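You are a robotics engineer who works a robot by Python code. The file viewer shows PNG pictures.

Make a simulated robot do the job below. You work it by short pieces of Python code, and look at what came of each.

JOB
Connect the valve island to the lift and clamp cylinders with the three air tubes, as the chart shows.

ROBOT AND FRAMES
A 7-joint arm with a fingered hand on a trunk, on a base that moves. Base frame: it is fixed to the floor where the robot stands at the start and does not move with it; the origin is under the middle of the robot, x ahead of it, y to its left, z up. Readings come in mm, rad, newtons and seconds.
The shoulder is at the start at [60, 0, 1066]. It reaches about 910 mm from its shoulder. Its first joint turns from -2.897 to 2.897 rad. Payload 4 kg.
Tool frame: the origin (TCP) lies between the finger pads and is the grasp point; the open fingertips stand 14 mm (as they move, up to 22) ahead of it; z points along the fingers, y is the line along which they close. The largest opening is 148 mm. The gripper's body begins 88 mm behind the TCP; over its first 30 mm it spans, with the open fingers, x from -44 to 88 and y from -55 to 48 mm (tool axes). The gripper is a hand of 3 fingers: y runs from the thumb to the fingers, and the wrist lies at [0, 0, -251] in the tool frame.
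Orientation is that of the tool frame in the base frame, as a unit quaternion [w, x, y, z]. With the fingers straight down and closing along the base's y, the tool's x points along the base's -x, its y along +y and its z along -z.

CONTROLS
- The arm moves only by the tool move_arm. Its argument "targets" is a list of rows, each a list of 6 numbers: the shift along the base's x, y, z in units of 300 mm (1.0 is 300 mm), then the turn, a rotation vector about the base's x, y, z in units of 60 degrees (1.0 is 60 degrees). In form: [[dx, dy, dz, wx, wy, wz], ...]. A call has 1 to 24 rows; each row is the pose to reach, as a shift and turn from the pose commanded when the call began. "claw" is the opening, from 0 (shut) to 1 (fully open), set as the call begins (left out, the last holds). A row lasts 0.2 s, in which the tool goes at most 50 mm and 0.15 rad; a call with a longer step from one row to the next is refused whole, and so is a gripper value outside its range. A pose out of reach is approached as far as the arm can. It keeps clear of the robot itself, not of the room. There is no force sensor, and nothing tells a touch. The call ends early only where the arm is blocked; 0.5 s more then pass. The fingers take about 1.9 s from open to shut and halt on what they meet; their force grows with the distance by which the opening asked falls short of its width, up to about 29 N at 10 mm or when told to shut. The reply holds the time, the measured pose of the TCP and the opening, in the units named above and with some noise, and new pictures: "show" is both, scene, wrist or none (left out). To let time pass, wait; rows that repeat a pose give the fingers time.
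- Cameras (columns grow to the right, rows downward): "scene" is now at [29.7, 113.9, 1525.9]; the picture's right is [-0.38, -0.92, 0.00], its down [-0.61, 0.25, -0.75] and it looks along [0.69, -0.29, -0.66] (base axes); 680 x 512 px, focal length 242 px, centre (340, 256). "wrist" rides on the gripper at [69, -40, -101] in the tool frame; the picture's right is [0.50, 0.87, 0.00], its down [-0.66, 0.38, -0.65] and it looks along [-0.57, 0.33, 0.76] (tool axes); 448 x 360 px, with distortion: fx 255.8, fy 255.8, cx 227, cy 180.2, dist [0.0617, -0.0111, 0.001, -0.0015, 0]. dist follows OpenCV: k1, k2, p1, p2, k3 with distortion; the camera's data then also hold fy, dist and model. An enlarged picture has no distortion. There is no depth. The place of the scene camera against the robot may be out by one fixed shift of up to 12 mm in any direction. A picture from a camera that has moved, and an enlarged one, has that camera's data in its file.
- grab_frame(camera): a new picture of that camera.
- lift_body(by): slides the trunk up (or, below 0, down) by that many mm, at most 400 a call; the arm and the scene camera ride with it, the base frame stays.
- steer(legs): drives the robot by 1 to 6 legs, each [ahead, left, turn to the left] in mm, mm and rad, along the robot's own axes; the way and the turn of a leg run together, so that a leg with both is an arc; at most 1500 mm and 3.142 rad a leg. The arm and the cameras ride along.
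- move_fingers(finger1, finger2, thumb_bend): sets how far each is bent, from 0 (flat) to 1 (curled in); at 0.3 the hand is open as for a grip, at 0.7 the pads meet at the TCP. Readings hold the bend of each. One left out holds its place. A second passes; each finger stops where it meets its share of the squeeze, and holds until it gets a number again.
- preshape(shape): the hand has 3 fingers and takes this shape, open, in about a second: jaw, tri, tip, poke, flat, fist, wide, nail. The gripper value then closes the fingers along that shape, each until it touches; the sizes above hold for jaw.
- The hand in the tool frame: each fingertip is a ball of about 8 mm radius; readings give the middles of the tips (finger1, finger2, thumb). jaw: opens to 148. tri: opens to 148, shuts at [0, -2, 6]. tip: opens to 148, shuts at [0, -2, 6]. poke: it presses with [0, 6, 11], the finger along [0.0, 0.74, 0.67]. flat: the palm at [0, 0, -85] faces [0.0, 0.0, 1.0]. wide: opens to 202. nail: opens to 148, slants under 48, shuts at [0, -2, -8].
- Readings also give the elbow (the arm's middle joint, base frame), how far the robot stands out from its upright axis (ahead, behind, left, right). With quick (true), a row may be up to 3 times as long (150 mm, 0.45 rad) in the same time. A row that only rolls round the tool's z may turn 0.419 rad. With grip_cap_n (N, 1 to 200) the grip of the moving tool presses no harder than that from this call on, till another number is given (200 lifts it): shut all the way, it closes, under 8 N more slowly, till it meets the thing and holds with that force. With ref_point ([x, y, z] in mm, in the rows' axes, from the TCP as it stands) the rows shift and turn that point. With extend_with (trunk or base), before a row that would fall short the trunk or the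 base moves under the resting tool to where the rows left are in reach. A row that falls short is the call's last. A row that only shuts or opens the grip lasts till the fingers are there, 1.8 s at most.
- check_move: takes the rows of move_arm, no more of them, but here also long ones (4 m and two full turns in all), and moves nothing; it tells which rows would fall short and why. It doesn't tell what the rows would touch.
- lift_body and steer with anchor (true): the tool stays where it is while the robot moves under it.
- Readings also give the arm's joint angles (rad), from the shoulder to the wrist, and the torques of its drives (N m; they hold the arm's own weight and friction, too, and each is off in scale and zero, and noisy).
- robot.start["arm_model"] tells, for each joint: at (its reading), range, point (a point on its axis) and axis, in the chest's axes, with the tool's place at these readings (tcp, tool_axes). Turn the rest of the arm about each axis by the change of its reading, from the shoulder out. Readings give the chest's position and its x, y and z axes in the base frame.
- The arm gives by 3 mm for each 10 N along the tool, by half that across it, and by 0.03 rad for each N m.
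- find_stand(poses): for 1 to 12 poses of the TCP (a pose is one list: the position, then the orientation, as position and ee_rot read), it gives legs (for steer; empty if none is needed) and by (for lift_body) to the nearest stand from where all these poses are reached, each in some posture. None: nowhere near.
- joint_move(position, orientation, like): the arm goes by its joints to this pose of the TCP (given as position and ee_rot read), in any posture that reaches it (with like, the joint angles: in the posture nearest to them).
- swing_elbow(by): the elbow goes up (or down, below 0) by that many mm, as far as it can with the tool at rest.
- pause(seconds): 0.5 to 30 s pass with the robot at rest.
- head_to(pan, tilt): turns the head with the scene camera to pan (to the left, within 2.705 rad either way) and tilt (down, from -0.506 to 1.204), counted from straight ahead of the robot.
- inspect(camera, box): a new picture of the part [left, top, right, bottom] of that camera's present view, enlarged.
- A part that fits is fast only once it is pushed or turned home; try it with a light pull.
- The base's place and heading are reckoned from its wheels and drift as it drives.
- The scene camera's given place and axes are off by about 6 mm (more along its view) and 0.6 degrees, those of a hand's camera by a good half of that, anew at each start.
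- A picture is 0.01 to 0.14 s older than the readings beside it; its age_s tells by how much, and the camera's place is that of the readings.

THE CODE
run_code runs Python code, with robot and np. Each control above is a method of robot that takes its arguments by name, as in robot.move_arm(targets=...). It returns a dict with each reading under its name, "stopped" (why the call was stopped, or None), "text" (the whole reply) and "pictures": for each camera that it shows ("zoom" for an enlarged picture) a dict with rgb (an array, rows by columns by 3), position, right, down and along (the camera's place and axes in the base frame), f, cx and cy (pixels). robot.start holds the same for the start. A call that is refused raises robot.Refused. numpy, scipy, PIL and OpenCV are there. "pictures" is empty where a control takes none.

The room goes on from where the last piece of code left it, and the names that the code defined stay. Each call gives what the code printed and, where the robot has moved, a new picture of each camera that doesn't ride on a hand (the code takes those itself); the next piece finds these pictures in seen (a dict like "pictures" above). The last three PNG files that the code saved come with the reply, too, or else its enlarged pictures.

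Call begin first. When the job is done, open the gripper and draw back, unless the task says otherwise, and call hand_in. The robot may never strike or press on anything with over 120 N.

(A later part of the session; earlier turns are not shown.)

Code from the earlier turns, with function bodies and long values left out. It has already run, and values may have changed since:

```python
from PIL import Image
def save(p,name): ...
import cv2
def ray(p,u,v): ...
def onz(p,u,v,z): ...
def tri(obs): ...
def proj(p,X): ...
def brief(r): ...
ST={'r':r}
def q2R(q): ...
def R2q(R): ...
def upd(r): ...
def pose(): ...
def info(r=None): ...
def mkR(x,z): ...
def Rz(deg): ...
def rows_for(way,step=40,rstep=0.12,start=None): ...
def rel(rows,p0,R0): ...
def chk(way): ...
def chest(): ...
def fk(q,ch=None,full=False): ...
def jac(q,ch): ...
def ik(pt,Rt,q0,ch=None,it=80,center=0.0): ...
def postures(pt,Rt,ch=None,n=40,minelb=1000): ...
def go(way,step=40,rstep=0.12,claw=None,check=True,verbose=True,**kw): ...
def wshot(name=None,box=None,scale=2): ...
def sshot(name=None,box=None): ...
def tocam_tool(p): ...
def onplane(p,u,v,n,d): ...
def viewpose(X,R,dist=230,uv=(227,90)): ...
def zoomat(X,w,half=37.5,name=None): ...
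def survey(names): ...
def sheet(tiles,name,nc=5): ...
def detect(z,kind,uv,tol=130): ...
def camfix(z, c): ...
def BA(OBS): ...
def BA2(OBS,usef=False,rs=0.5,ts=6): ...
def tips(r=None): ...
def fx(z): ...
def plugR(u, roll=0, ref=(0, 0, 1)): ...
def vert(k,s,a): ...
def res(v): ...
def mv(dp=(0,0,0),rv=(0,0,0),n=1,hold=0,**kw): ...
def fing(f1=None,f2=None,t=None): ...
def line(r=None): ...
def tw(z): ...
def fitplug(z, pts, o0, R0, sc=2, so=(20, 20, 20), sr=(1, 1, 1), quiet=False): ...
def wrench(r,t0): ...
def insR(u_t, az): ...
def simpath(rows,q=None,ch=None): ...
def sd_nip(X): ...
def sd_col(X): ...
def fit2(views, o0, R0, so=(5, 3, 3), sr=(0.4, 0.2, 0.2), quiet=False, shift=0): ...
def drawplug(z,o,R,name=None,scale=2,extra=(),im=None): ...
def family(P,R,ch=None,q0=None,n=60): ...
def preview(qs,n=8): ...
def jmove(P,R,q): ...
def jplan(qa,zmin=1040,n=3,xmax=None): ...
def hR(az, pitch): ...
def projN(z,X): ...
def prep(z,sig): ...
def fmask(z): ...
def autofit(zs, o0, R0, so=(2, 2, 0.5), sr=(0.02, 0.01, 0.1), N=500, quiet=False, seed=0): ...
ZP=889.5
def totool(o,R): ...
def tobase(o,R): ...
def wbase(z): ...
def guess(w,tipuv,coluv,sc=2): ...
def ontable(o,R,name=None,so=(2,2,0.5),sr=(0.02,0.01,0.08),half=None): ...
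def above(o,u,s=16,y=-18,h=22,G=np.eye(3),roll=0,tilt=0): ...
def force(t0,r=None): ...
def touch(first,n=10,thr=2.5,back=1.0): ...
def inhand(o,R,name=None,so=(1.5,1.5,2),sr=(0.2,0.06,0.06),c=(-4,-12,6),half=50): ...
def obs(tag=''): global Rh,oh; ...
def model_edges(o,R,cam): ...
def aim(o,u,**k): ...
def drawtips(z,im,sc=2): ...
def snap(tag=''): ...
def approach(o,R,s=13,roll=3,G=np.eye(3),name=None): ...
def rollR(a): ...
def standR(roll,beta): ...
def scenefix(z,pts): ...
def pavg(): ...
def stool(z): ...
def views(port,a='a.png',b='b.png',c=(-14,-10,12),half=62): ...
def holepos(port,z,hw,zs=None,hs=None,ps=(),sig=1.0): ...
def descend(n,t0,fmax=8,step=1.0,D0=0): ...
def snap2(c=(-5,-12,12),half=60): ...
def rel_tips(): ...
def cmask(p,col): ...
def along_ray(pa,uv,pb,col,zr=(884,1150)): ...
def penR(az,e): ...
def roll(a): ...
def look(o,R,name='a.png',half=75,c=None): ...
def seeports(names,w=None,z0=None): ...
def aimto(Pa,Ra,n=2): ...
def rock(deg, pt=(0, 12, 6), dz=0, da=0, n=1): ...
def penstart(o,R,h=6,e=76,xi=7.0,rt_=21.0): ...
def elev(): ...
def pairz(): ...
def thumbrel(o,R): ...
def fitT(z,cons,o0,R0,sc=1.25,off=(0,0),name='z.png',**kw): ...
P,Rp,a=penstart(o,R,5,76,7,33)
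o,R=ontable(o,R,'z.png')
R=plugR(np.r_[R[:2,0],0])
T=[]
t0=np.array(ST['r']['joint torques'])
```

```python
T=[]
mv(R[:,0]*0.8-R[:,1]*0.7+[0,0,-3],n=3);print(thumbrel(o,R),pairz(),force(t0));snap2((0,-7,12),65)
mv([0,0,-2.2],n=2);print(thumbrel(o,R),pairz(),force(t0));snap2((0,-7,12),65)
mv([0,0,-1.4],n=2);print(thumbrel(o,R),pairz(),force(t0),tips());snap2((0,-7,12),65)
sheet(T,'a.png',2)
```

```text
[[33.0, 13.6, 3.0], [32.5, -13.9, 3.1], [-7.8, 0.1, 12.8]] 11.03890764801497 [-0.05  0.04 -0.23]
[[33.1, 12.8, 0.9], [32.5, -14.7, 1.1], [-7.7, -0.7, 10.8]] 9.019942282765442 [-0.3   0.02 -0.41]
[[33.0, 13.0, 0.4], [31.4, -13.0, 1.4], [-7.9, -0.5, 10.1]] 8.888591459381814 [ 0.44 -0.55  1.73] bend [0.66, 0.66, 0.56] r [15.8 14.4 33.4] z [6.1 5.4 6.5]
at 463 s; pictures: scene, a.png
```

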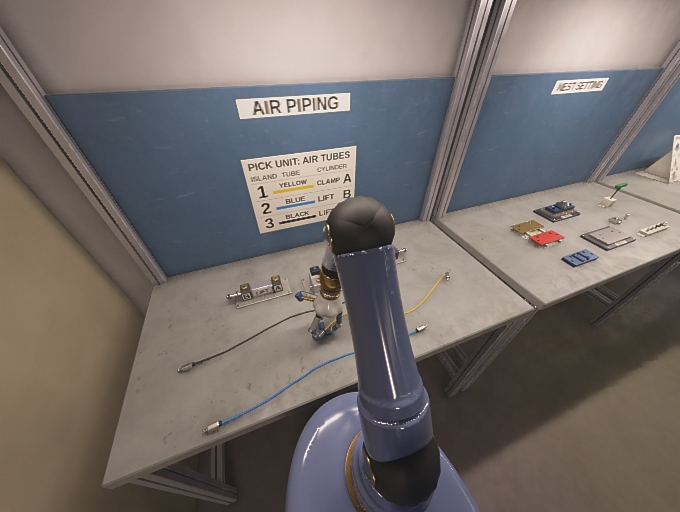

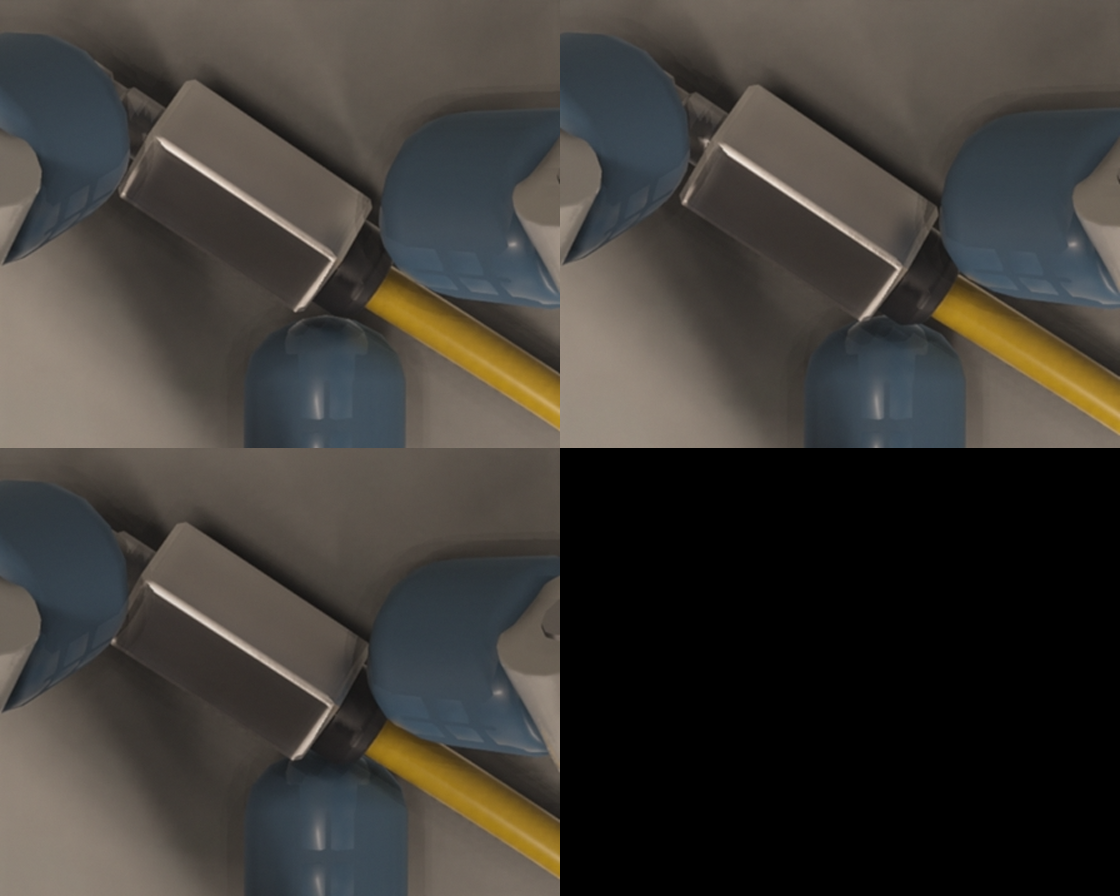

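```python
T=[]
rock(3,pt=(0,8,6),dz=0.9,n=2);print(thumbrel(o,R),pairz(),force(t0),tips(),elev());snap2((0,-7,12),65)
sheet(T,'a.png',2)
```

```text
[[31.2, 12.9, 1.2], [32.1, -13.4, 0.6], [-8.8, 0.4, 10.1]] 8.883205369049506 [-0.38  0.03  1.2 ] bend [0.66, 0.66, 0.54] r [14.5 15.4 34.3] z [6.1 6.4 5.1] 78.7
at 464 s; pictures: scene, a.png
```

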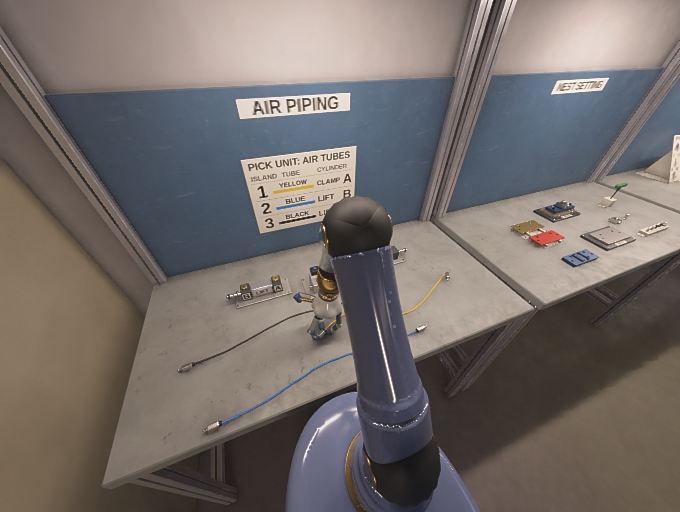

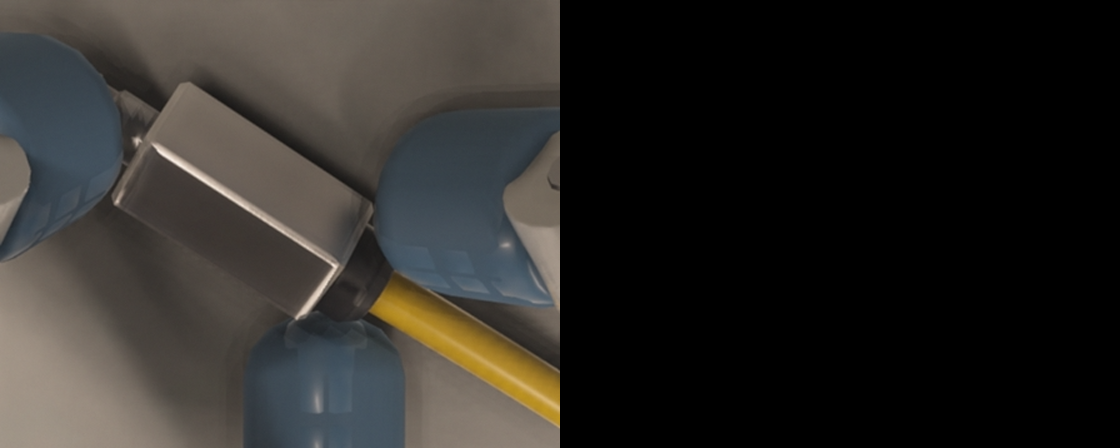

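```python
T=[]
fing(0.635,0.635);print(thumbrel(o,R),pairz(),force(t0),tips(),elev());snap2((0,-7,12),65)
rock(1.5,pt=(0,8,6),dz=0.3,da=-0.8,n=2);print(thumbrel(o,R),pairz(),force(t0),tips(),elev());snap2((0,-7,12),65)
sheet(T,'a.png',2)
```

```text
[[34.7, 17.7, -0.0], [34.7, -17.6, 2.1], [-11.5, -0.3, 11.1]] 9.022558446966514 [ 0.02 -0.05  0.26] bend [0.63, 0.63, 0.53] r [20.4 20.2 37.2] z [6.6 4.4 4.7] 78.7
[[36.0, 16.6, 0.1], [35.2, -18.4, 2.1], [-6.0, -0.4, 8.7]] 9.09286657814323 [-0.42  0.31  0.96] bend [0.63, 0.63, 0.56] r [20.5 20.2 31.9] z [6.3 4.4 5. ] 80.1
at 467 s; pictures: scene, a.png
```

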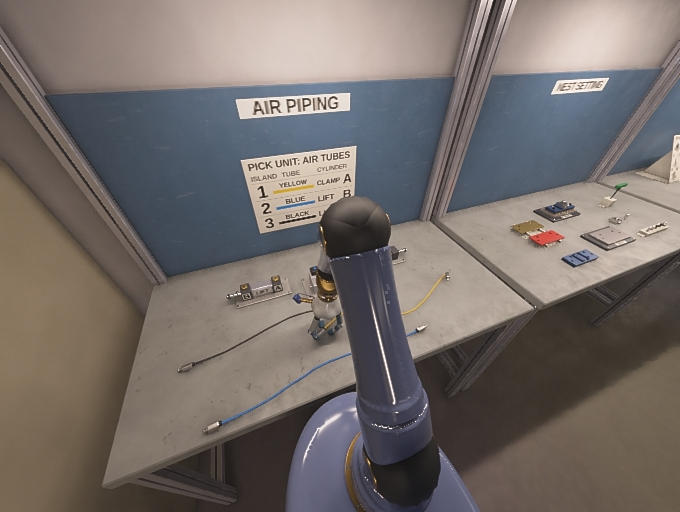

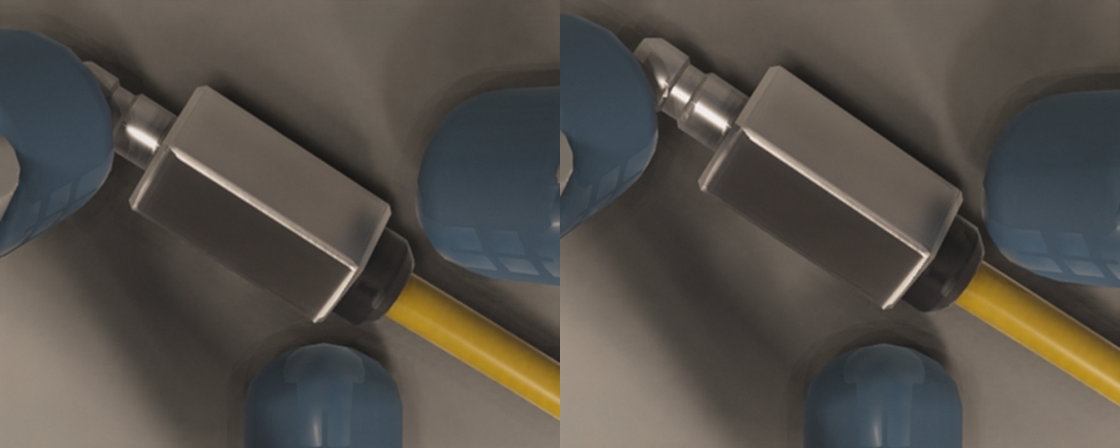

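```python
def flat(o,R):
    o=o.copy();o[2]=ZP;return o,plugR(np.r_[R[:2,0],0])
def reset(b=(0.625,0.625,0.61)):
    upd(robot.preshape(shape='jaw'));fing(*b);upd(robot.pause(seconds=2.5));fing(*b);print(tips())
def hover(o,R,e=79,xi=7,rt_=25.4,hs=(12,5)):
    for h in hs:
        P,Rp,a=penstart(o,R,h,e,xi,rt_);aimto(P,Rp,3)
        o,R=flat(*ontable(o,R,'z.png'))
    print(thumbrel(o,R),pairz(),elev());return o,R,a
mv([0,0,28],n=3);reset()
o,R=flat(*ontable(o-a*1.5,R,None,so=(3,2,0.5)))
o,R,a=hover(o,R)
t0=np.array(ST['r']['joint torques'])
```

```text
bend [0.62, 0.62, 0.61] r [22.7 22.5 25.4] z [6.7 6.  5.7]
o [696.57 -41.47 888.9 ] u [0.361, -0.933, 0.011] n [0.02 0.02 1.  ] tip [691.88 -29.35 888.75] score 71.7
o [696.55 -41.98 889.84] u [0.353, -0.936, -0.009] n [-0.01 -0.02  1.  ] tip [691.96 -29.82 889.96] score 67.1
o [696.39 -41.27 889.79] u [0.371, -0.929, 0.01] n [0.   0.01 1.  ] tip [691.57 -29.2  889.65] score 59.7
[[28.9, 19.7, 9.2], [28.7, -19.3, 9.7], [-7.2, 0.5, 17.2]] 17.40849247148526 78.8
at 476 s; pictures: scene, z.png
```

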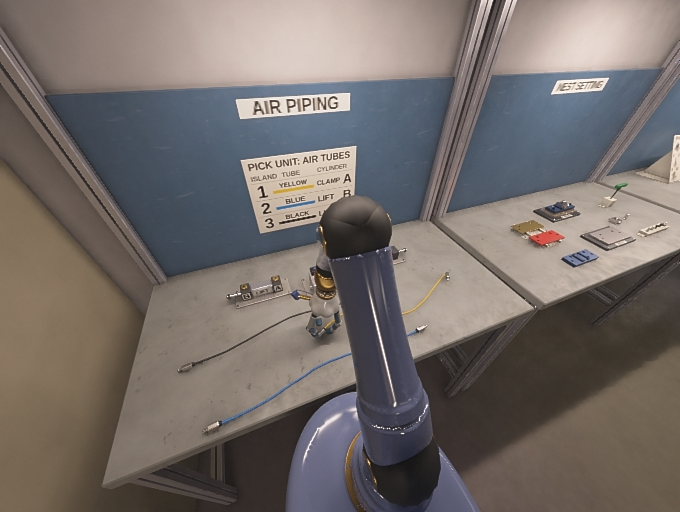

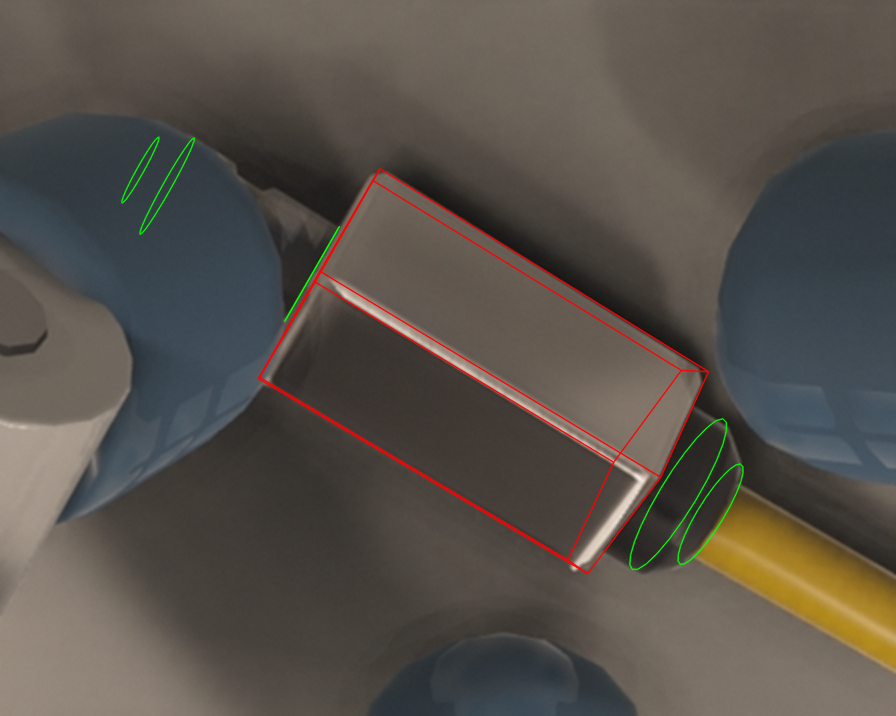

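```python
T=[]
def st(c=(0,-5,10),h=60):
    print(thumbrel(o,R),round(pairz(),1),force(t0).round(1),tips(),elev());return snap2(c,h)
rock(1.0,pt=(0,-25,6),dz=-4.5,n=3);st()
for d in (2.2,1.6,1.0):
    mv(a*0.3+[0,0,-d],n=2);st()
sheet(T,'a.png',2)
```

```text
[[29.6, 19.7, 5.6], [29.4, -19.4, 6.1], [-6.6, 0.5, 13.0]] 13.9 [-0.   0.4  0.1] bend [0.62, 0.62, 0.61] r [22.7 22.5 25.4] z [6.7 6.  5.7] 79.8
[[29.4, 20.3, 3.9], [29.1, -18.7, 4.4], [-6.9, 1.2, 11.3]] 12.1 [0.2 0.5 0.8] bend [0.62, 0.62, 0.61] r [22.7 22.5 25.4] z [6.7 6.  5.7] 79.9
[[28.3, 19.6, 1.4], [28.1, -19.4, 1.9], [-5.9, 0.8, 8.0]] 9.6 [-0.2  1.1  1.3] bend [0.62, 0.62, 0.61] r [22.7 22.5 23.3] z [6.7 6.  6.1] 79.8
[[28.3, 19.6, 1.3], [28.1, -19.4, 1.8], [-7.8, 0.5, 8.6]] 9.6 [0.3 1.  0.6] bend [0.62, 0.62, 0.61] r [22.7 22.5 25.3] z [6.7 6.  5.8] 79.8
at 480 s; pictures: scene, a.png
```

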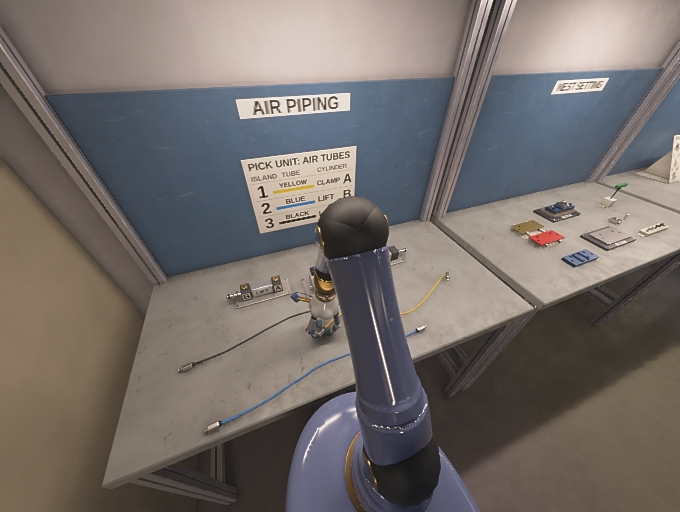

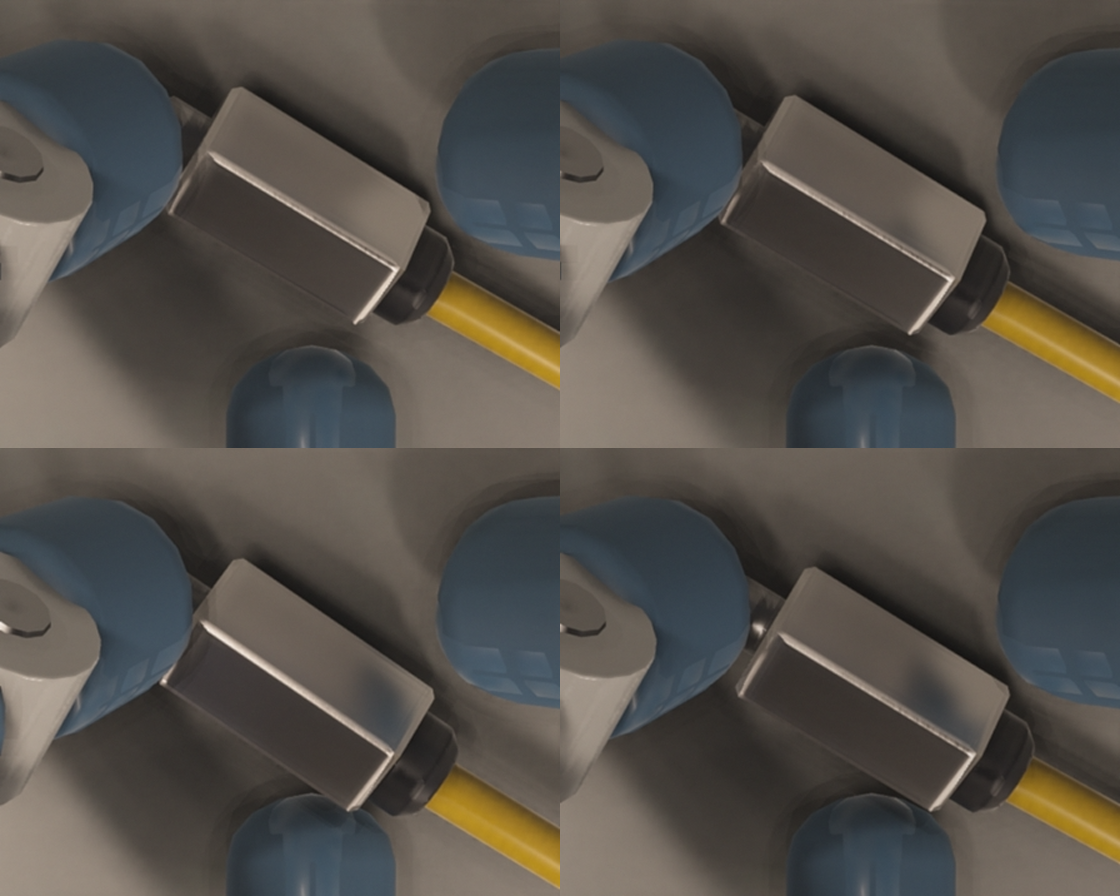

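```python
mv([0,0,28],n=3);reset((0.665,0.665,0.5))
o,R=flat(*ontable(o-a*3,R,None,so=(3,2,0.5)))
o,R,a=hover(o,R,e=82.5,xi=6.8,rt_=45)
t0=np.array(ST['r']['joint torques'])
T=[];st((0,-14,12),80);sheet(T,'a.png',2)
```

```text
bend [0.66, 0.66, 0.5] r [15.1 16.  45.4] z [5.6 6.2 5.5]
o [697.04 -43.31 889.38] u [0.383, -0.924, 0.005] n [-0.01  0.    1.  ] tip [692.06 -31.3  889.32] score 58.3
o [698.47 -43.62 889.32] u [0.378, -0.926, 0.003] n [0.01 0.01 1.  ] tip [693.55 -31.59 889.28] score 78.5
o [698.3  -42.31 889.62] u [0.376, -0.926, 0.0] n [0. 0. 1.] tip [693.41 -30.27 889.62] score 66.2
[[46.3, 12.6, 10.3], [46.1, -14.7, 9.9], [-6.2, -1.5, 17.6]] 18.09730079140718 82.2
[[46.3, 12.6, 10.3], [46.1, -14.7, 9.9], [-6.2, -1.5, 17.6]] 18.1 [-0. -0. -0.] bend [0.66, 0.66, 0.5] r [15.1 16.  45.4] z [5.6 6.2 5.5] 82.2
at 489 s; pictures: scene, z.png, a.png
```

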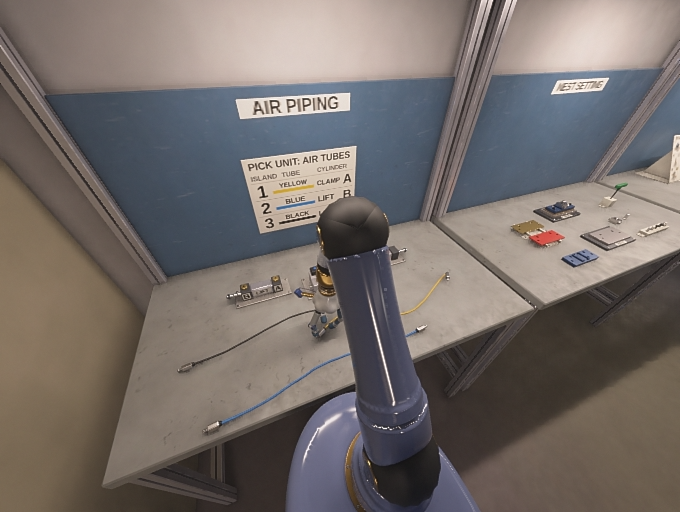

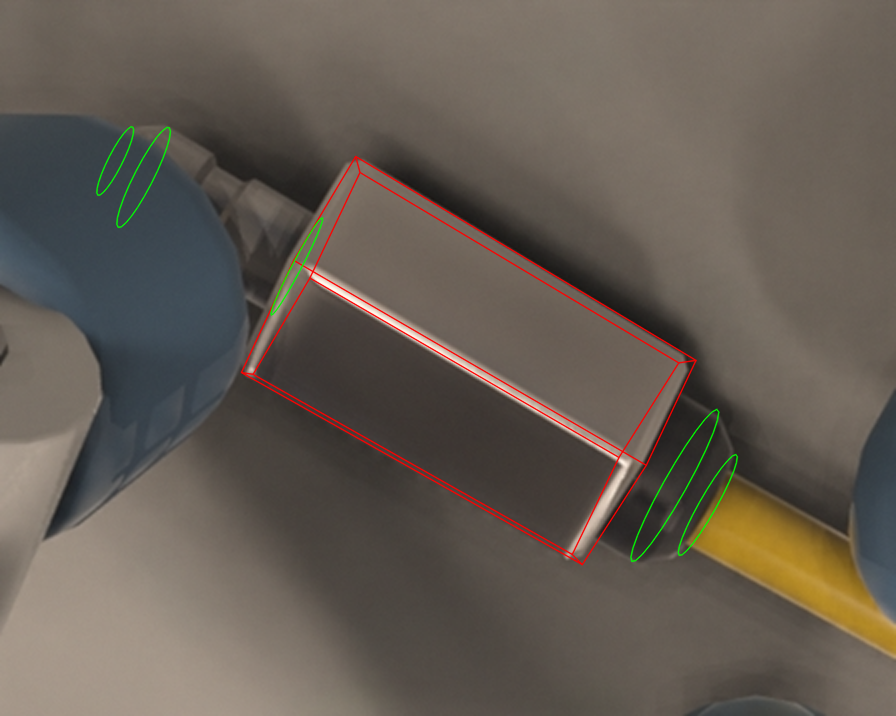

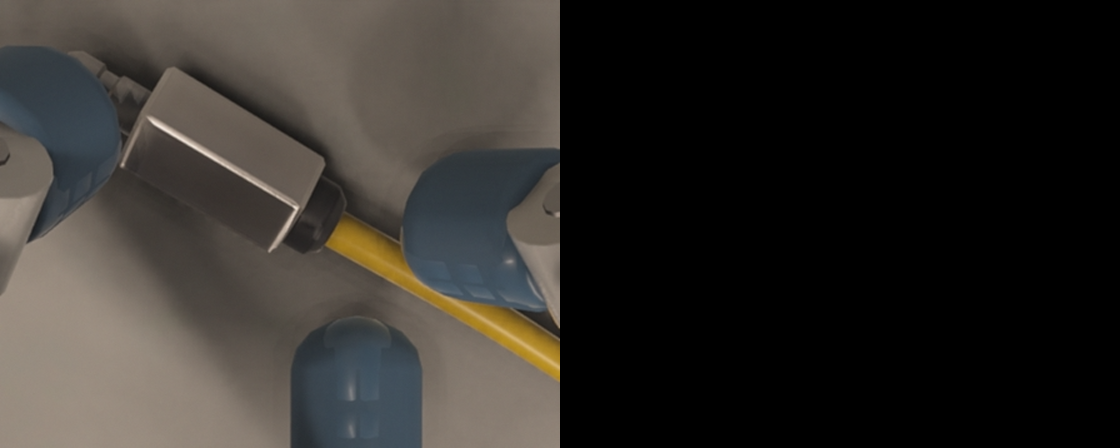

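```python
T=[]
mv(R[:,1]*1.2+[0,0,-4],n=3)
rock(1.0,pt=(0,8,6),dz=-1,n=2);st((0,-14,12),80)
d=pairz()-9.7
mv([0,0,-d],n=3);st((0,-14,12),80)
fing(0.695,0.695,0.505);st((0,-14,12),80)
sheet(T,'a.png',2)
```

```text
[[46.1, 12.8, 5.6], [46.0, -14.5, 5.2], [-6.5, -1.2, 11.8]] 13.4 [ 0.3  0.2 -0.6] bend [0.66, 0.66, 0.5] r [15.1 16.  45.4] z [5.6 6.2 5.5] 83.5
[[45.5, 13.7, 2.8], [45.3, -13.6, 2.3], [-7.2, -0.3, 9.0]] 10.5 [-0.3  0.6  4.1] bend [0.66, 0.66, 0.5] r [15.1 16.  45.4] z [5.6 6.2 5.5] 83.4
[[43.4, 10.3, -0.1], [43.8, -9.1, -0.5], [-6.8, 0.8, 8.0]] 7.7 [0.5 0.2 0.3] bend [0.68, 0.68, 0.48] r [11.4 11.3 45.1] z [7.1 7.6 4.8] 83.5
at 493 s; pictures: scene, a.png
```

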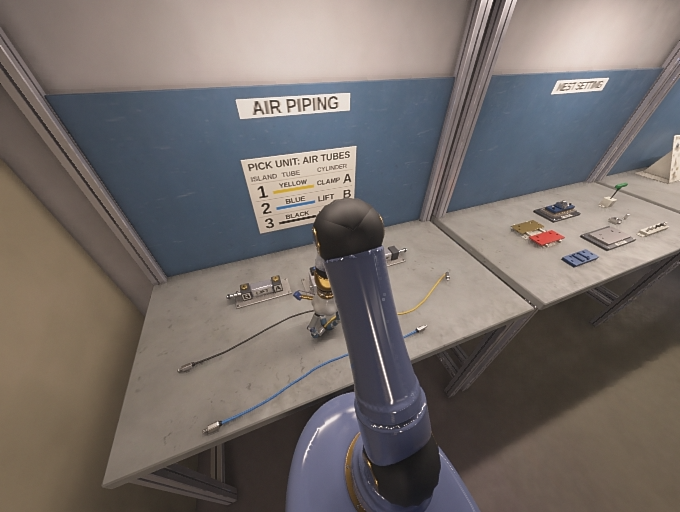

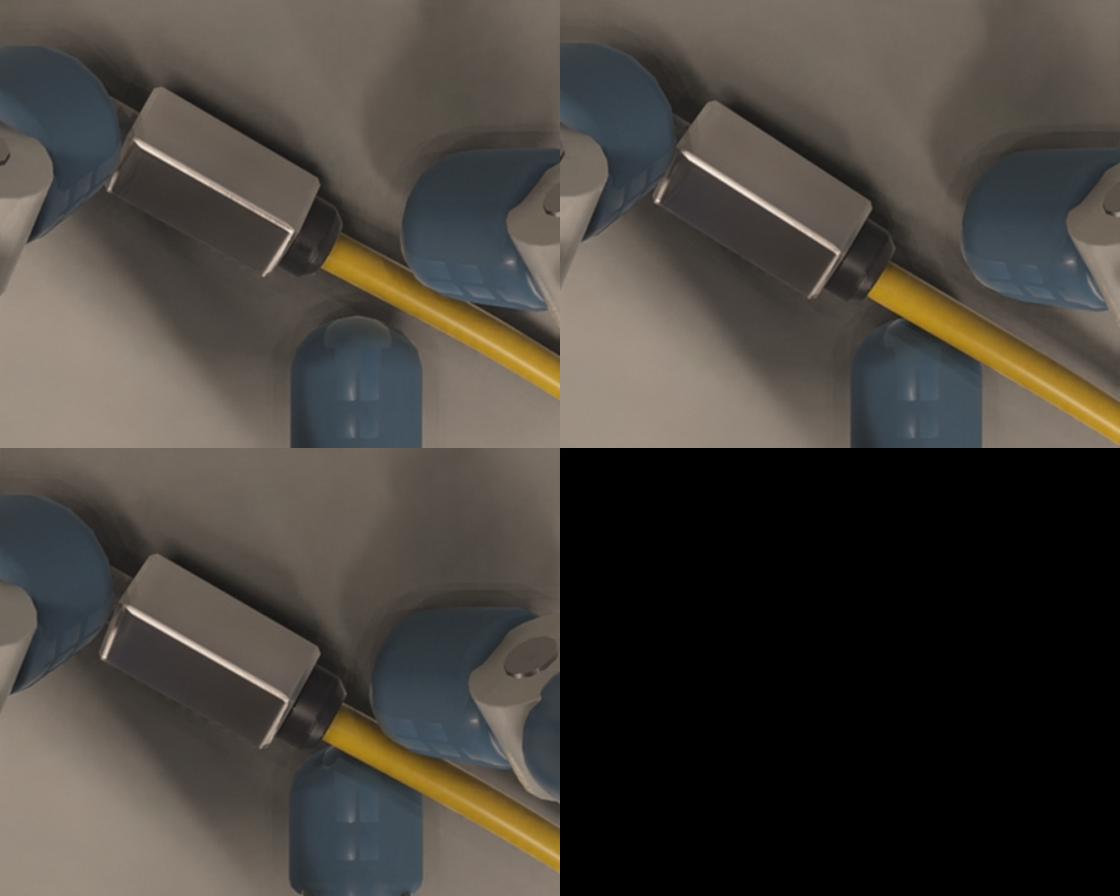

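```python
z=ST['z']
ot,Rt=totool(o,R)
cons=[('v',0,0,(156,554)),('v',1,0,(126,606)),('v',2,0,(104,656)),('v',1,1,(288,702)),('v',2,1,(264,746)),('v',0,1,(318,647)),('c',(346,690)),('c',(305,749)),('al',(360,737)),('al',(440,782))]
o4,R4=fitT(z,cons,ot,Rt,off=(0,448),name=None)
T=[]
rock(-10,pt=(0,5.5,7),dz=3,n=3);st((0,-10,12),80)
rock(-15,pt=(0,5.5,7),dz=4,da=1,n=3);st((0,-10,12),80)
sheet(T,'a.png',2)
```

```text
o [ -2.19 -35.36  14.42] u [0.09, 0.95, -0.298] n [-0.07 -0.29 -0.95] tip [ -3.37 -47.71  18.3 ] sd [0.67 0.37 1.01] [2.47 2.01 1.32] shift [0. 0. 0.] 
 res [ 0.5  0.4 -1.6 -0.7  0.3  0.3  0.2 -0.5  0.2  0.9  0.7  0.9  0.3  0.8  0.4 -0.2]
base [697.41 -44.57 886.46] [ 0.45 -0.87  0.19] [-0.13  0.15  0.98] tip [691.54 -33.24 884.01]
  tip [9.9 5.7 7.1] in plug [42.3   7.92 -5.85]
  tip [-9.5  6.2  7.6] in plug [ 40.87 -11.43  -5.17]
  tip [  0.3 -45.1   4.8] in plug [-6.16  3.87 11.86]
[[44.2, 10.2, 3.8], [44.6, -9.2, 3.3], [-3.8, 0.5, 20.4]] 11.5 [ 0.7 -0.2 -1.5] bend [0.68, 0.68, 0.49] r [11.4 11.3 45.1] z [7.1 7.6 4.8] 73.6
[[42.4, 10.6, 8.1], [42.7, -8.8, 7.5], [0.2, 1.0, 36.4]] 15.8 [ 0.5 -0.8 -3.5] bend [0.68, 0.68, 0.49] r [11.4 11.3 45.1] z [7.1 7.6 4.8] 58.7
at 495 s; pictures: scene, a.png
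```

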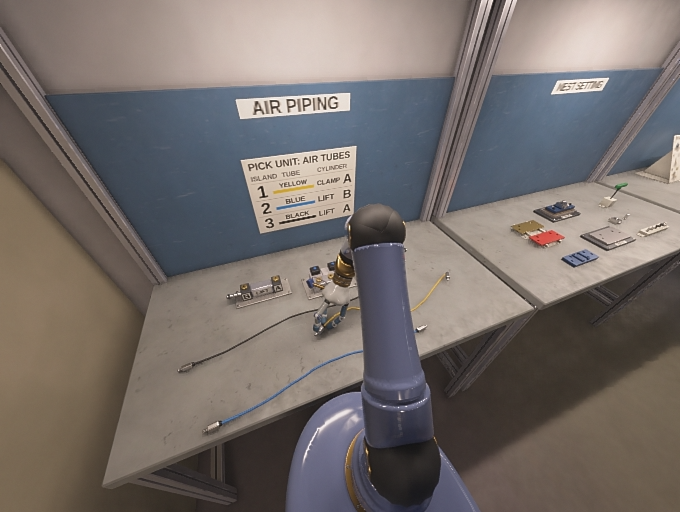

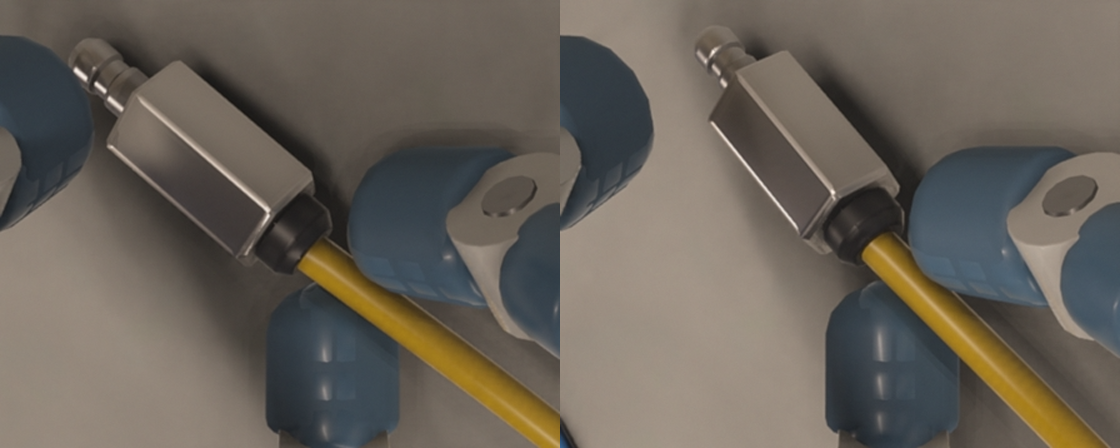

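```python
T=[]
rock(-16,pt=(0,5.5,7),dz=3,da=1.5,n=3);st((0,-5,16),70)
rock(-15,pt=(0,5.5,7),dz=3,da=1.5,n=3);z=st((0,-2,18),60)
sheet(T,'a.png',2)
Image.fromarray(cv2.resize(z['rgb'],None,fx=2,fy=2,interpolation=cv2.INTER_CUBIC)).save('z.png')
```

```text
[[41.6, 10.2, 11.7], [41.5, -9.2, 11.1], [9.0, 0.7, 50.8]] 19.4 [ 0.2 -1.  -4.3] bend [0.68, 0.68, 0.49] r [11.4 11.3 45.1] z [7.1 7.6 4.8] 42.4
[[40.2, 10.3, 14.0], [40.1, -9.1, 13.4], [18.8, 0.8, 60.1]] 21.7 [ 0.2 -0.7 -5.2] bend [0.68, 0.68, 0.49] r [11.4 11.3 45.1] z [7.1 7.6 4.8] 27.6
at 497 s; pictures: scene, a.png, z.png
```

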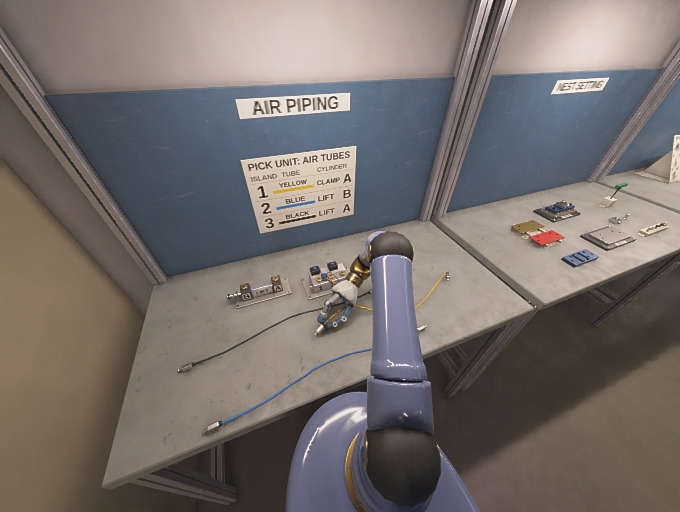

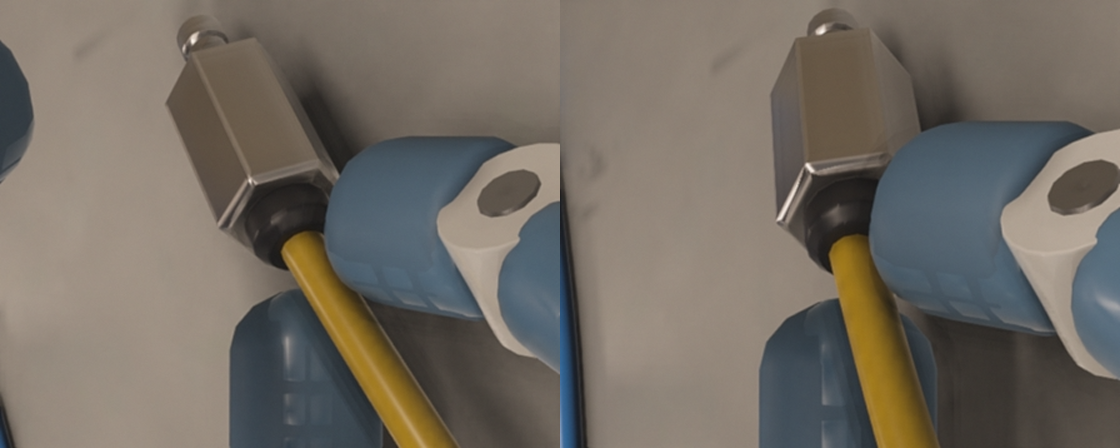

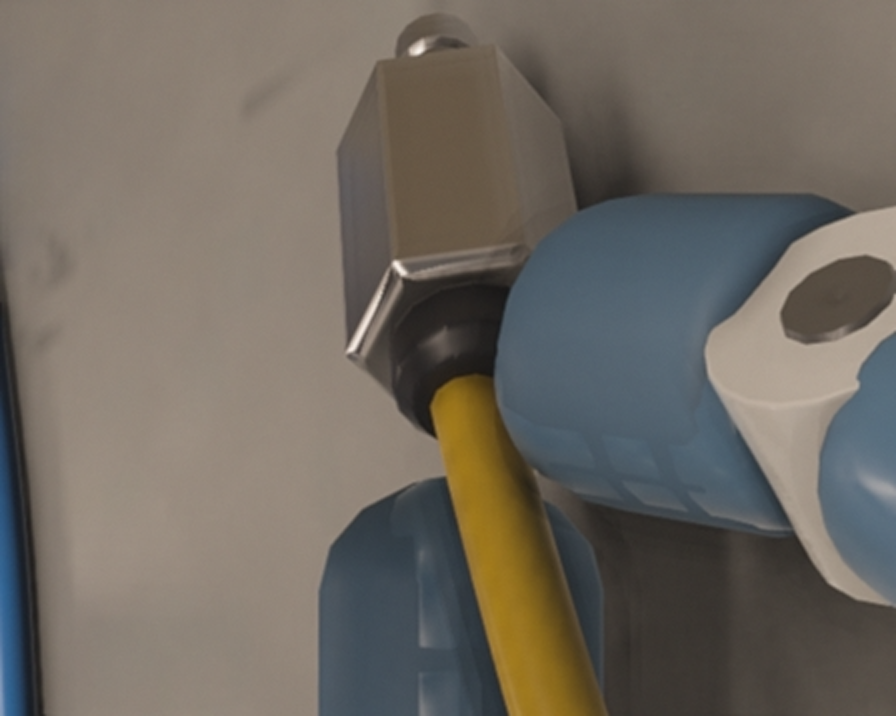

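```python
R5=plugR([0,0.1,-1],ref=(0,-1,0));o5=np.array([0,1,7.])-R5[:,0]*40
cons=[('v',0,0,(497,46)),('v',1,0,(378,62)),('v',2,0,(336,152)),('v',5,0,(563,122)),('v',1,1,(398,266)),('v',2,1,(352,355)),('v',0,1,(527,249)),('c',(392,385)),('c',(420,428)),('n',(397,40)),('n',(435,14)),('ax',31.7,(464,400))]
o5,R5=fitT(z,cons,o5,R5,sc=2)
print(R5[:,0]*(7-o5[2])/R5[2,0]+o5)
```

```text
o [ 3.94 -4.27 43.76] u [-0.095, 0.126, -0.987] n [-0.12 -0.99 -0.11] tip [ 5.18 -5.91 56.6 ] sd [0.72 0.41 1.65] [1.07 0.47 0.65] shift [0. 0. 0.] 
 res [-0.5 -0.1  0.6 -0.5  0.4 -0.6 -1.3  0.  -0.2 -0.1 -0.8  0.4 -0.4  0.3 -0.6  0.7  0.5  0.3  2.9  0.4]
base [703.37 -43.52 895.31] [ 0.27 -0.9   0.35] [-0.24  0.29  0.93] tip [699.88 -31.83 890.82]
  tip [9.9 5.7 7.1] in plug [36.89  8.85 -6.31]
  tip [-9.5  6.2  7.6] in plug [ 38.31 -10.43  -4.62]
  tip [  0.3 -45.1   4.8] in plug [33.67  4.85 45.18]
[0.38 0.43 7.  ]
at 497 s; pictures: z.png
```

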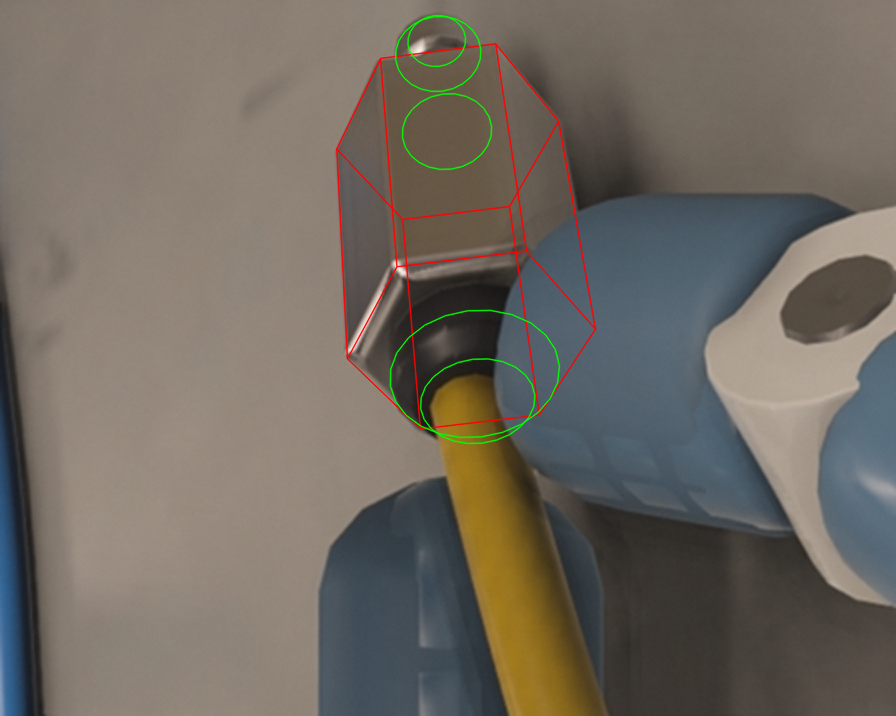

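```python
T=[]
fing(0.70,0.70,0.70);st((0,-2,18),60)
upd(robot.pause(seconds=1.5));st((0,-2,18),60)
sheet(T,'a.png',2)
w=wshot('w.png')
```

```text
[[39.9, 10.1, 13.8], [40.1, -9.9, 14.4], [19.3, 0.4, 49.1]] 22.1 [-0.2 -0.3 -5.8] bend [0.68, 0.68, 0.59] r [11.4 11.4 35.1] z [7.1 6.8 9.1] 27.6
[[40.0, 10.1, 13.8], [40.1, -9.9, 14.4], [34.0, -0.3, 28.1]] 22.1 [-0.1 -0.4 -5.7] bend [0.68, 0.68, 0.69] r [11.4 11.4  9.7] z [7.1 6.8 5.8] 27.6
at 501 s; pictures: scene, a.png, w.png
```

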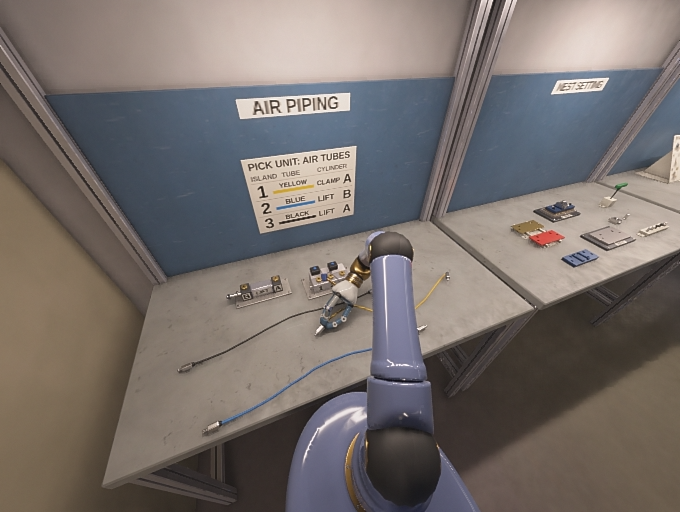

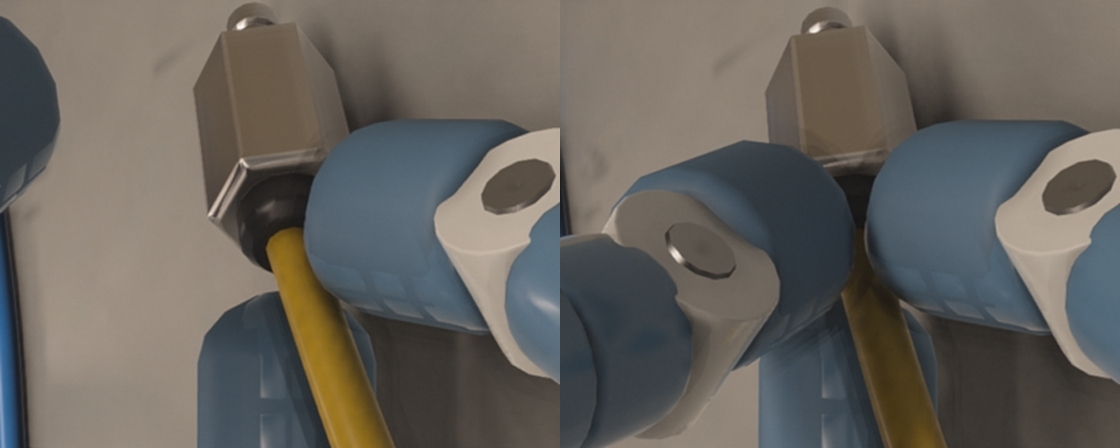

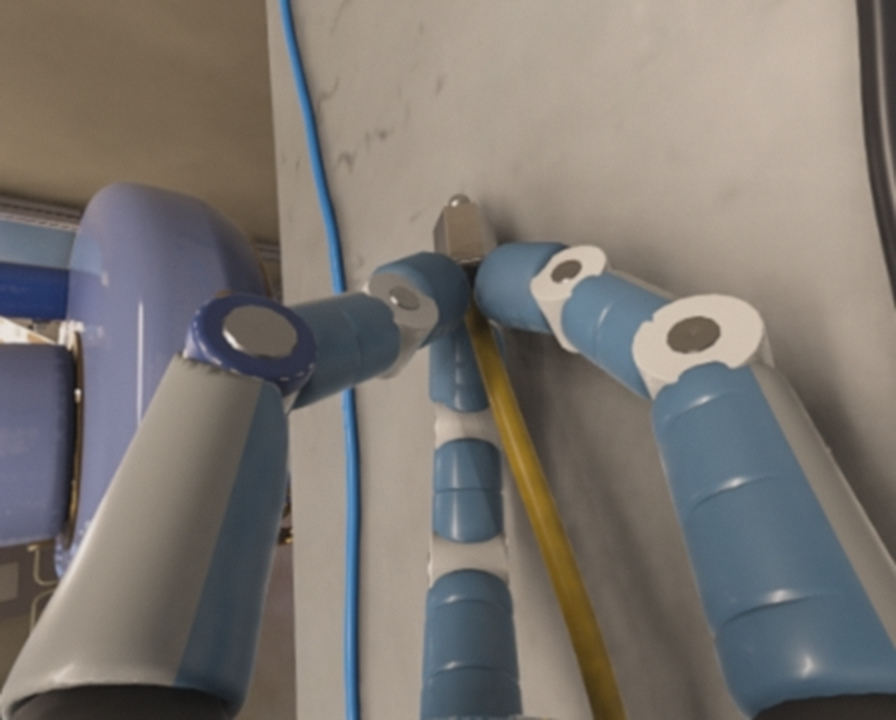

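```python
T=[]
rock(15,pt=(0,0,7),dz=20,n=4);st((0,-2,25),60)
rock(22,pt=(0,0,7),dz=22,n=5);st((0,-2,25),60)
rock(25,pt=(0,0,7),dz=12,n=5);z=st((0,-2,25),60)
sheet(T,'a.png',2)
w=wshot('w.png');info()
```

```text
[[41.9, 9.3, 35.1], [41.8, -10.7, 35.6], [32.4, -1.0, 47.4]] 43.4 [ 0.4 -1.1 -3.9] bend [0.68, 0.68, 0.69] r [11.4 11.4  9.7] z [7.1 6.8 5.8] 42.5
[[43.0, 11.4, 58.8], [42.3, -8.7, 59.6], [29.6, 1.1, 66.7]] 67.2 [ 0.1 -0.4 -3.3] bend [0.68, 0.68, 0.69] r [11.4 11.3  9.7] z [7.1 6.8 5.8] 64.5
[[42.1, 10.4, 73.2], [42.6, -9.5, 73.7], [28.1, 0.4, 73.6]] 81.5 [-1.   0.2  0.8] bend [0.68, 0.67, 0.7] r [11.4 11.8  8.3] z [7.1 6.7 6.9] 89.4
t 505.2 pos [712.3, -75.6, 969.5] x [0.928, 0.373, -0.007] z [-0.009, 0.004, -1.0] open 2.0 stop None
  J [-0.099, 0.356, -0.155, 2.042, 0.082, 0.759, 0.983] elbow [469.0, -30.0, 1434.2] base [259.7, -17.8, -0.103] chestz 1130.1
at 505 s; pictures: scene, a.png, w.png
```

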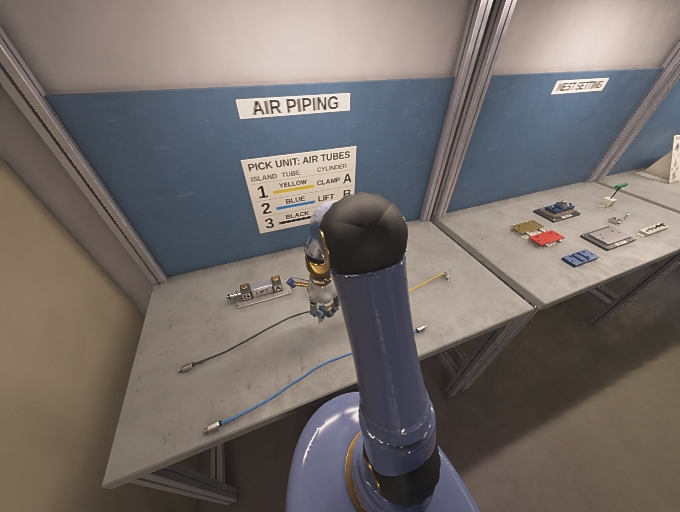

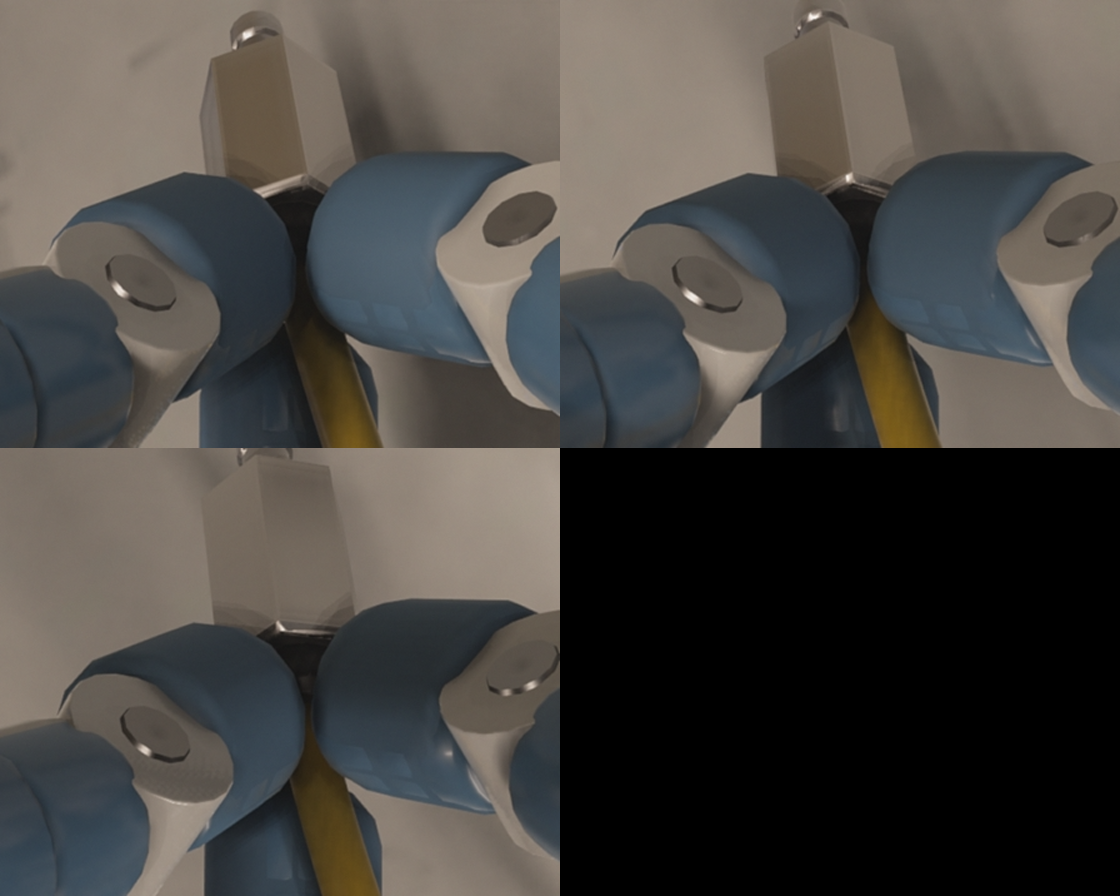

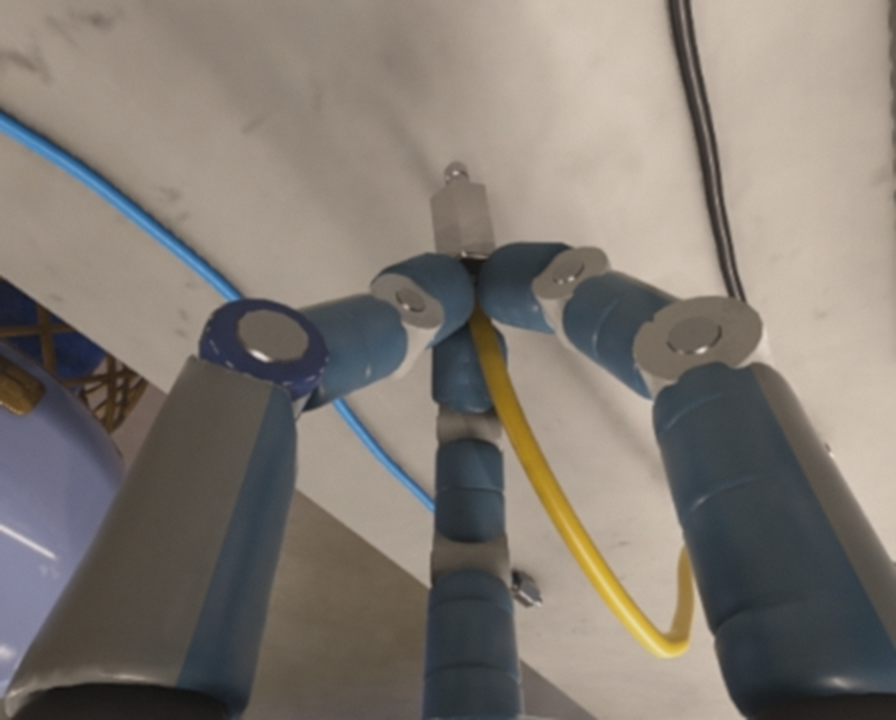

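```python
z=snap2((4,-6,40),42)
Image.fromarray(cv2.resize(z['rgb'],None,fx=2,fy=2,interpolation=cv2.INTER_CUBIC)).save('z.png')
print(tips())
```

```text
bend [0.68, 0.67, 0.7] r [11.4 11.8  8.3] z [7.1 6.7 6.9]
at 505 s; pictures: z.png
```

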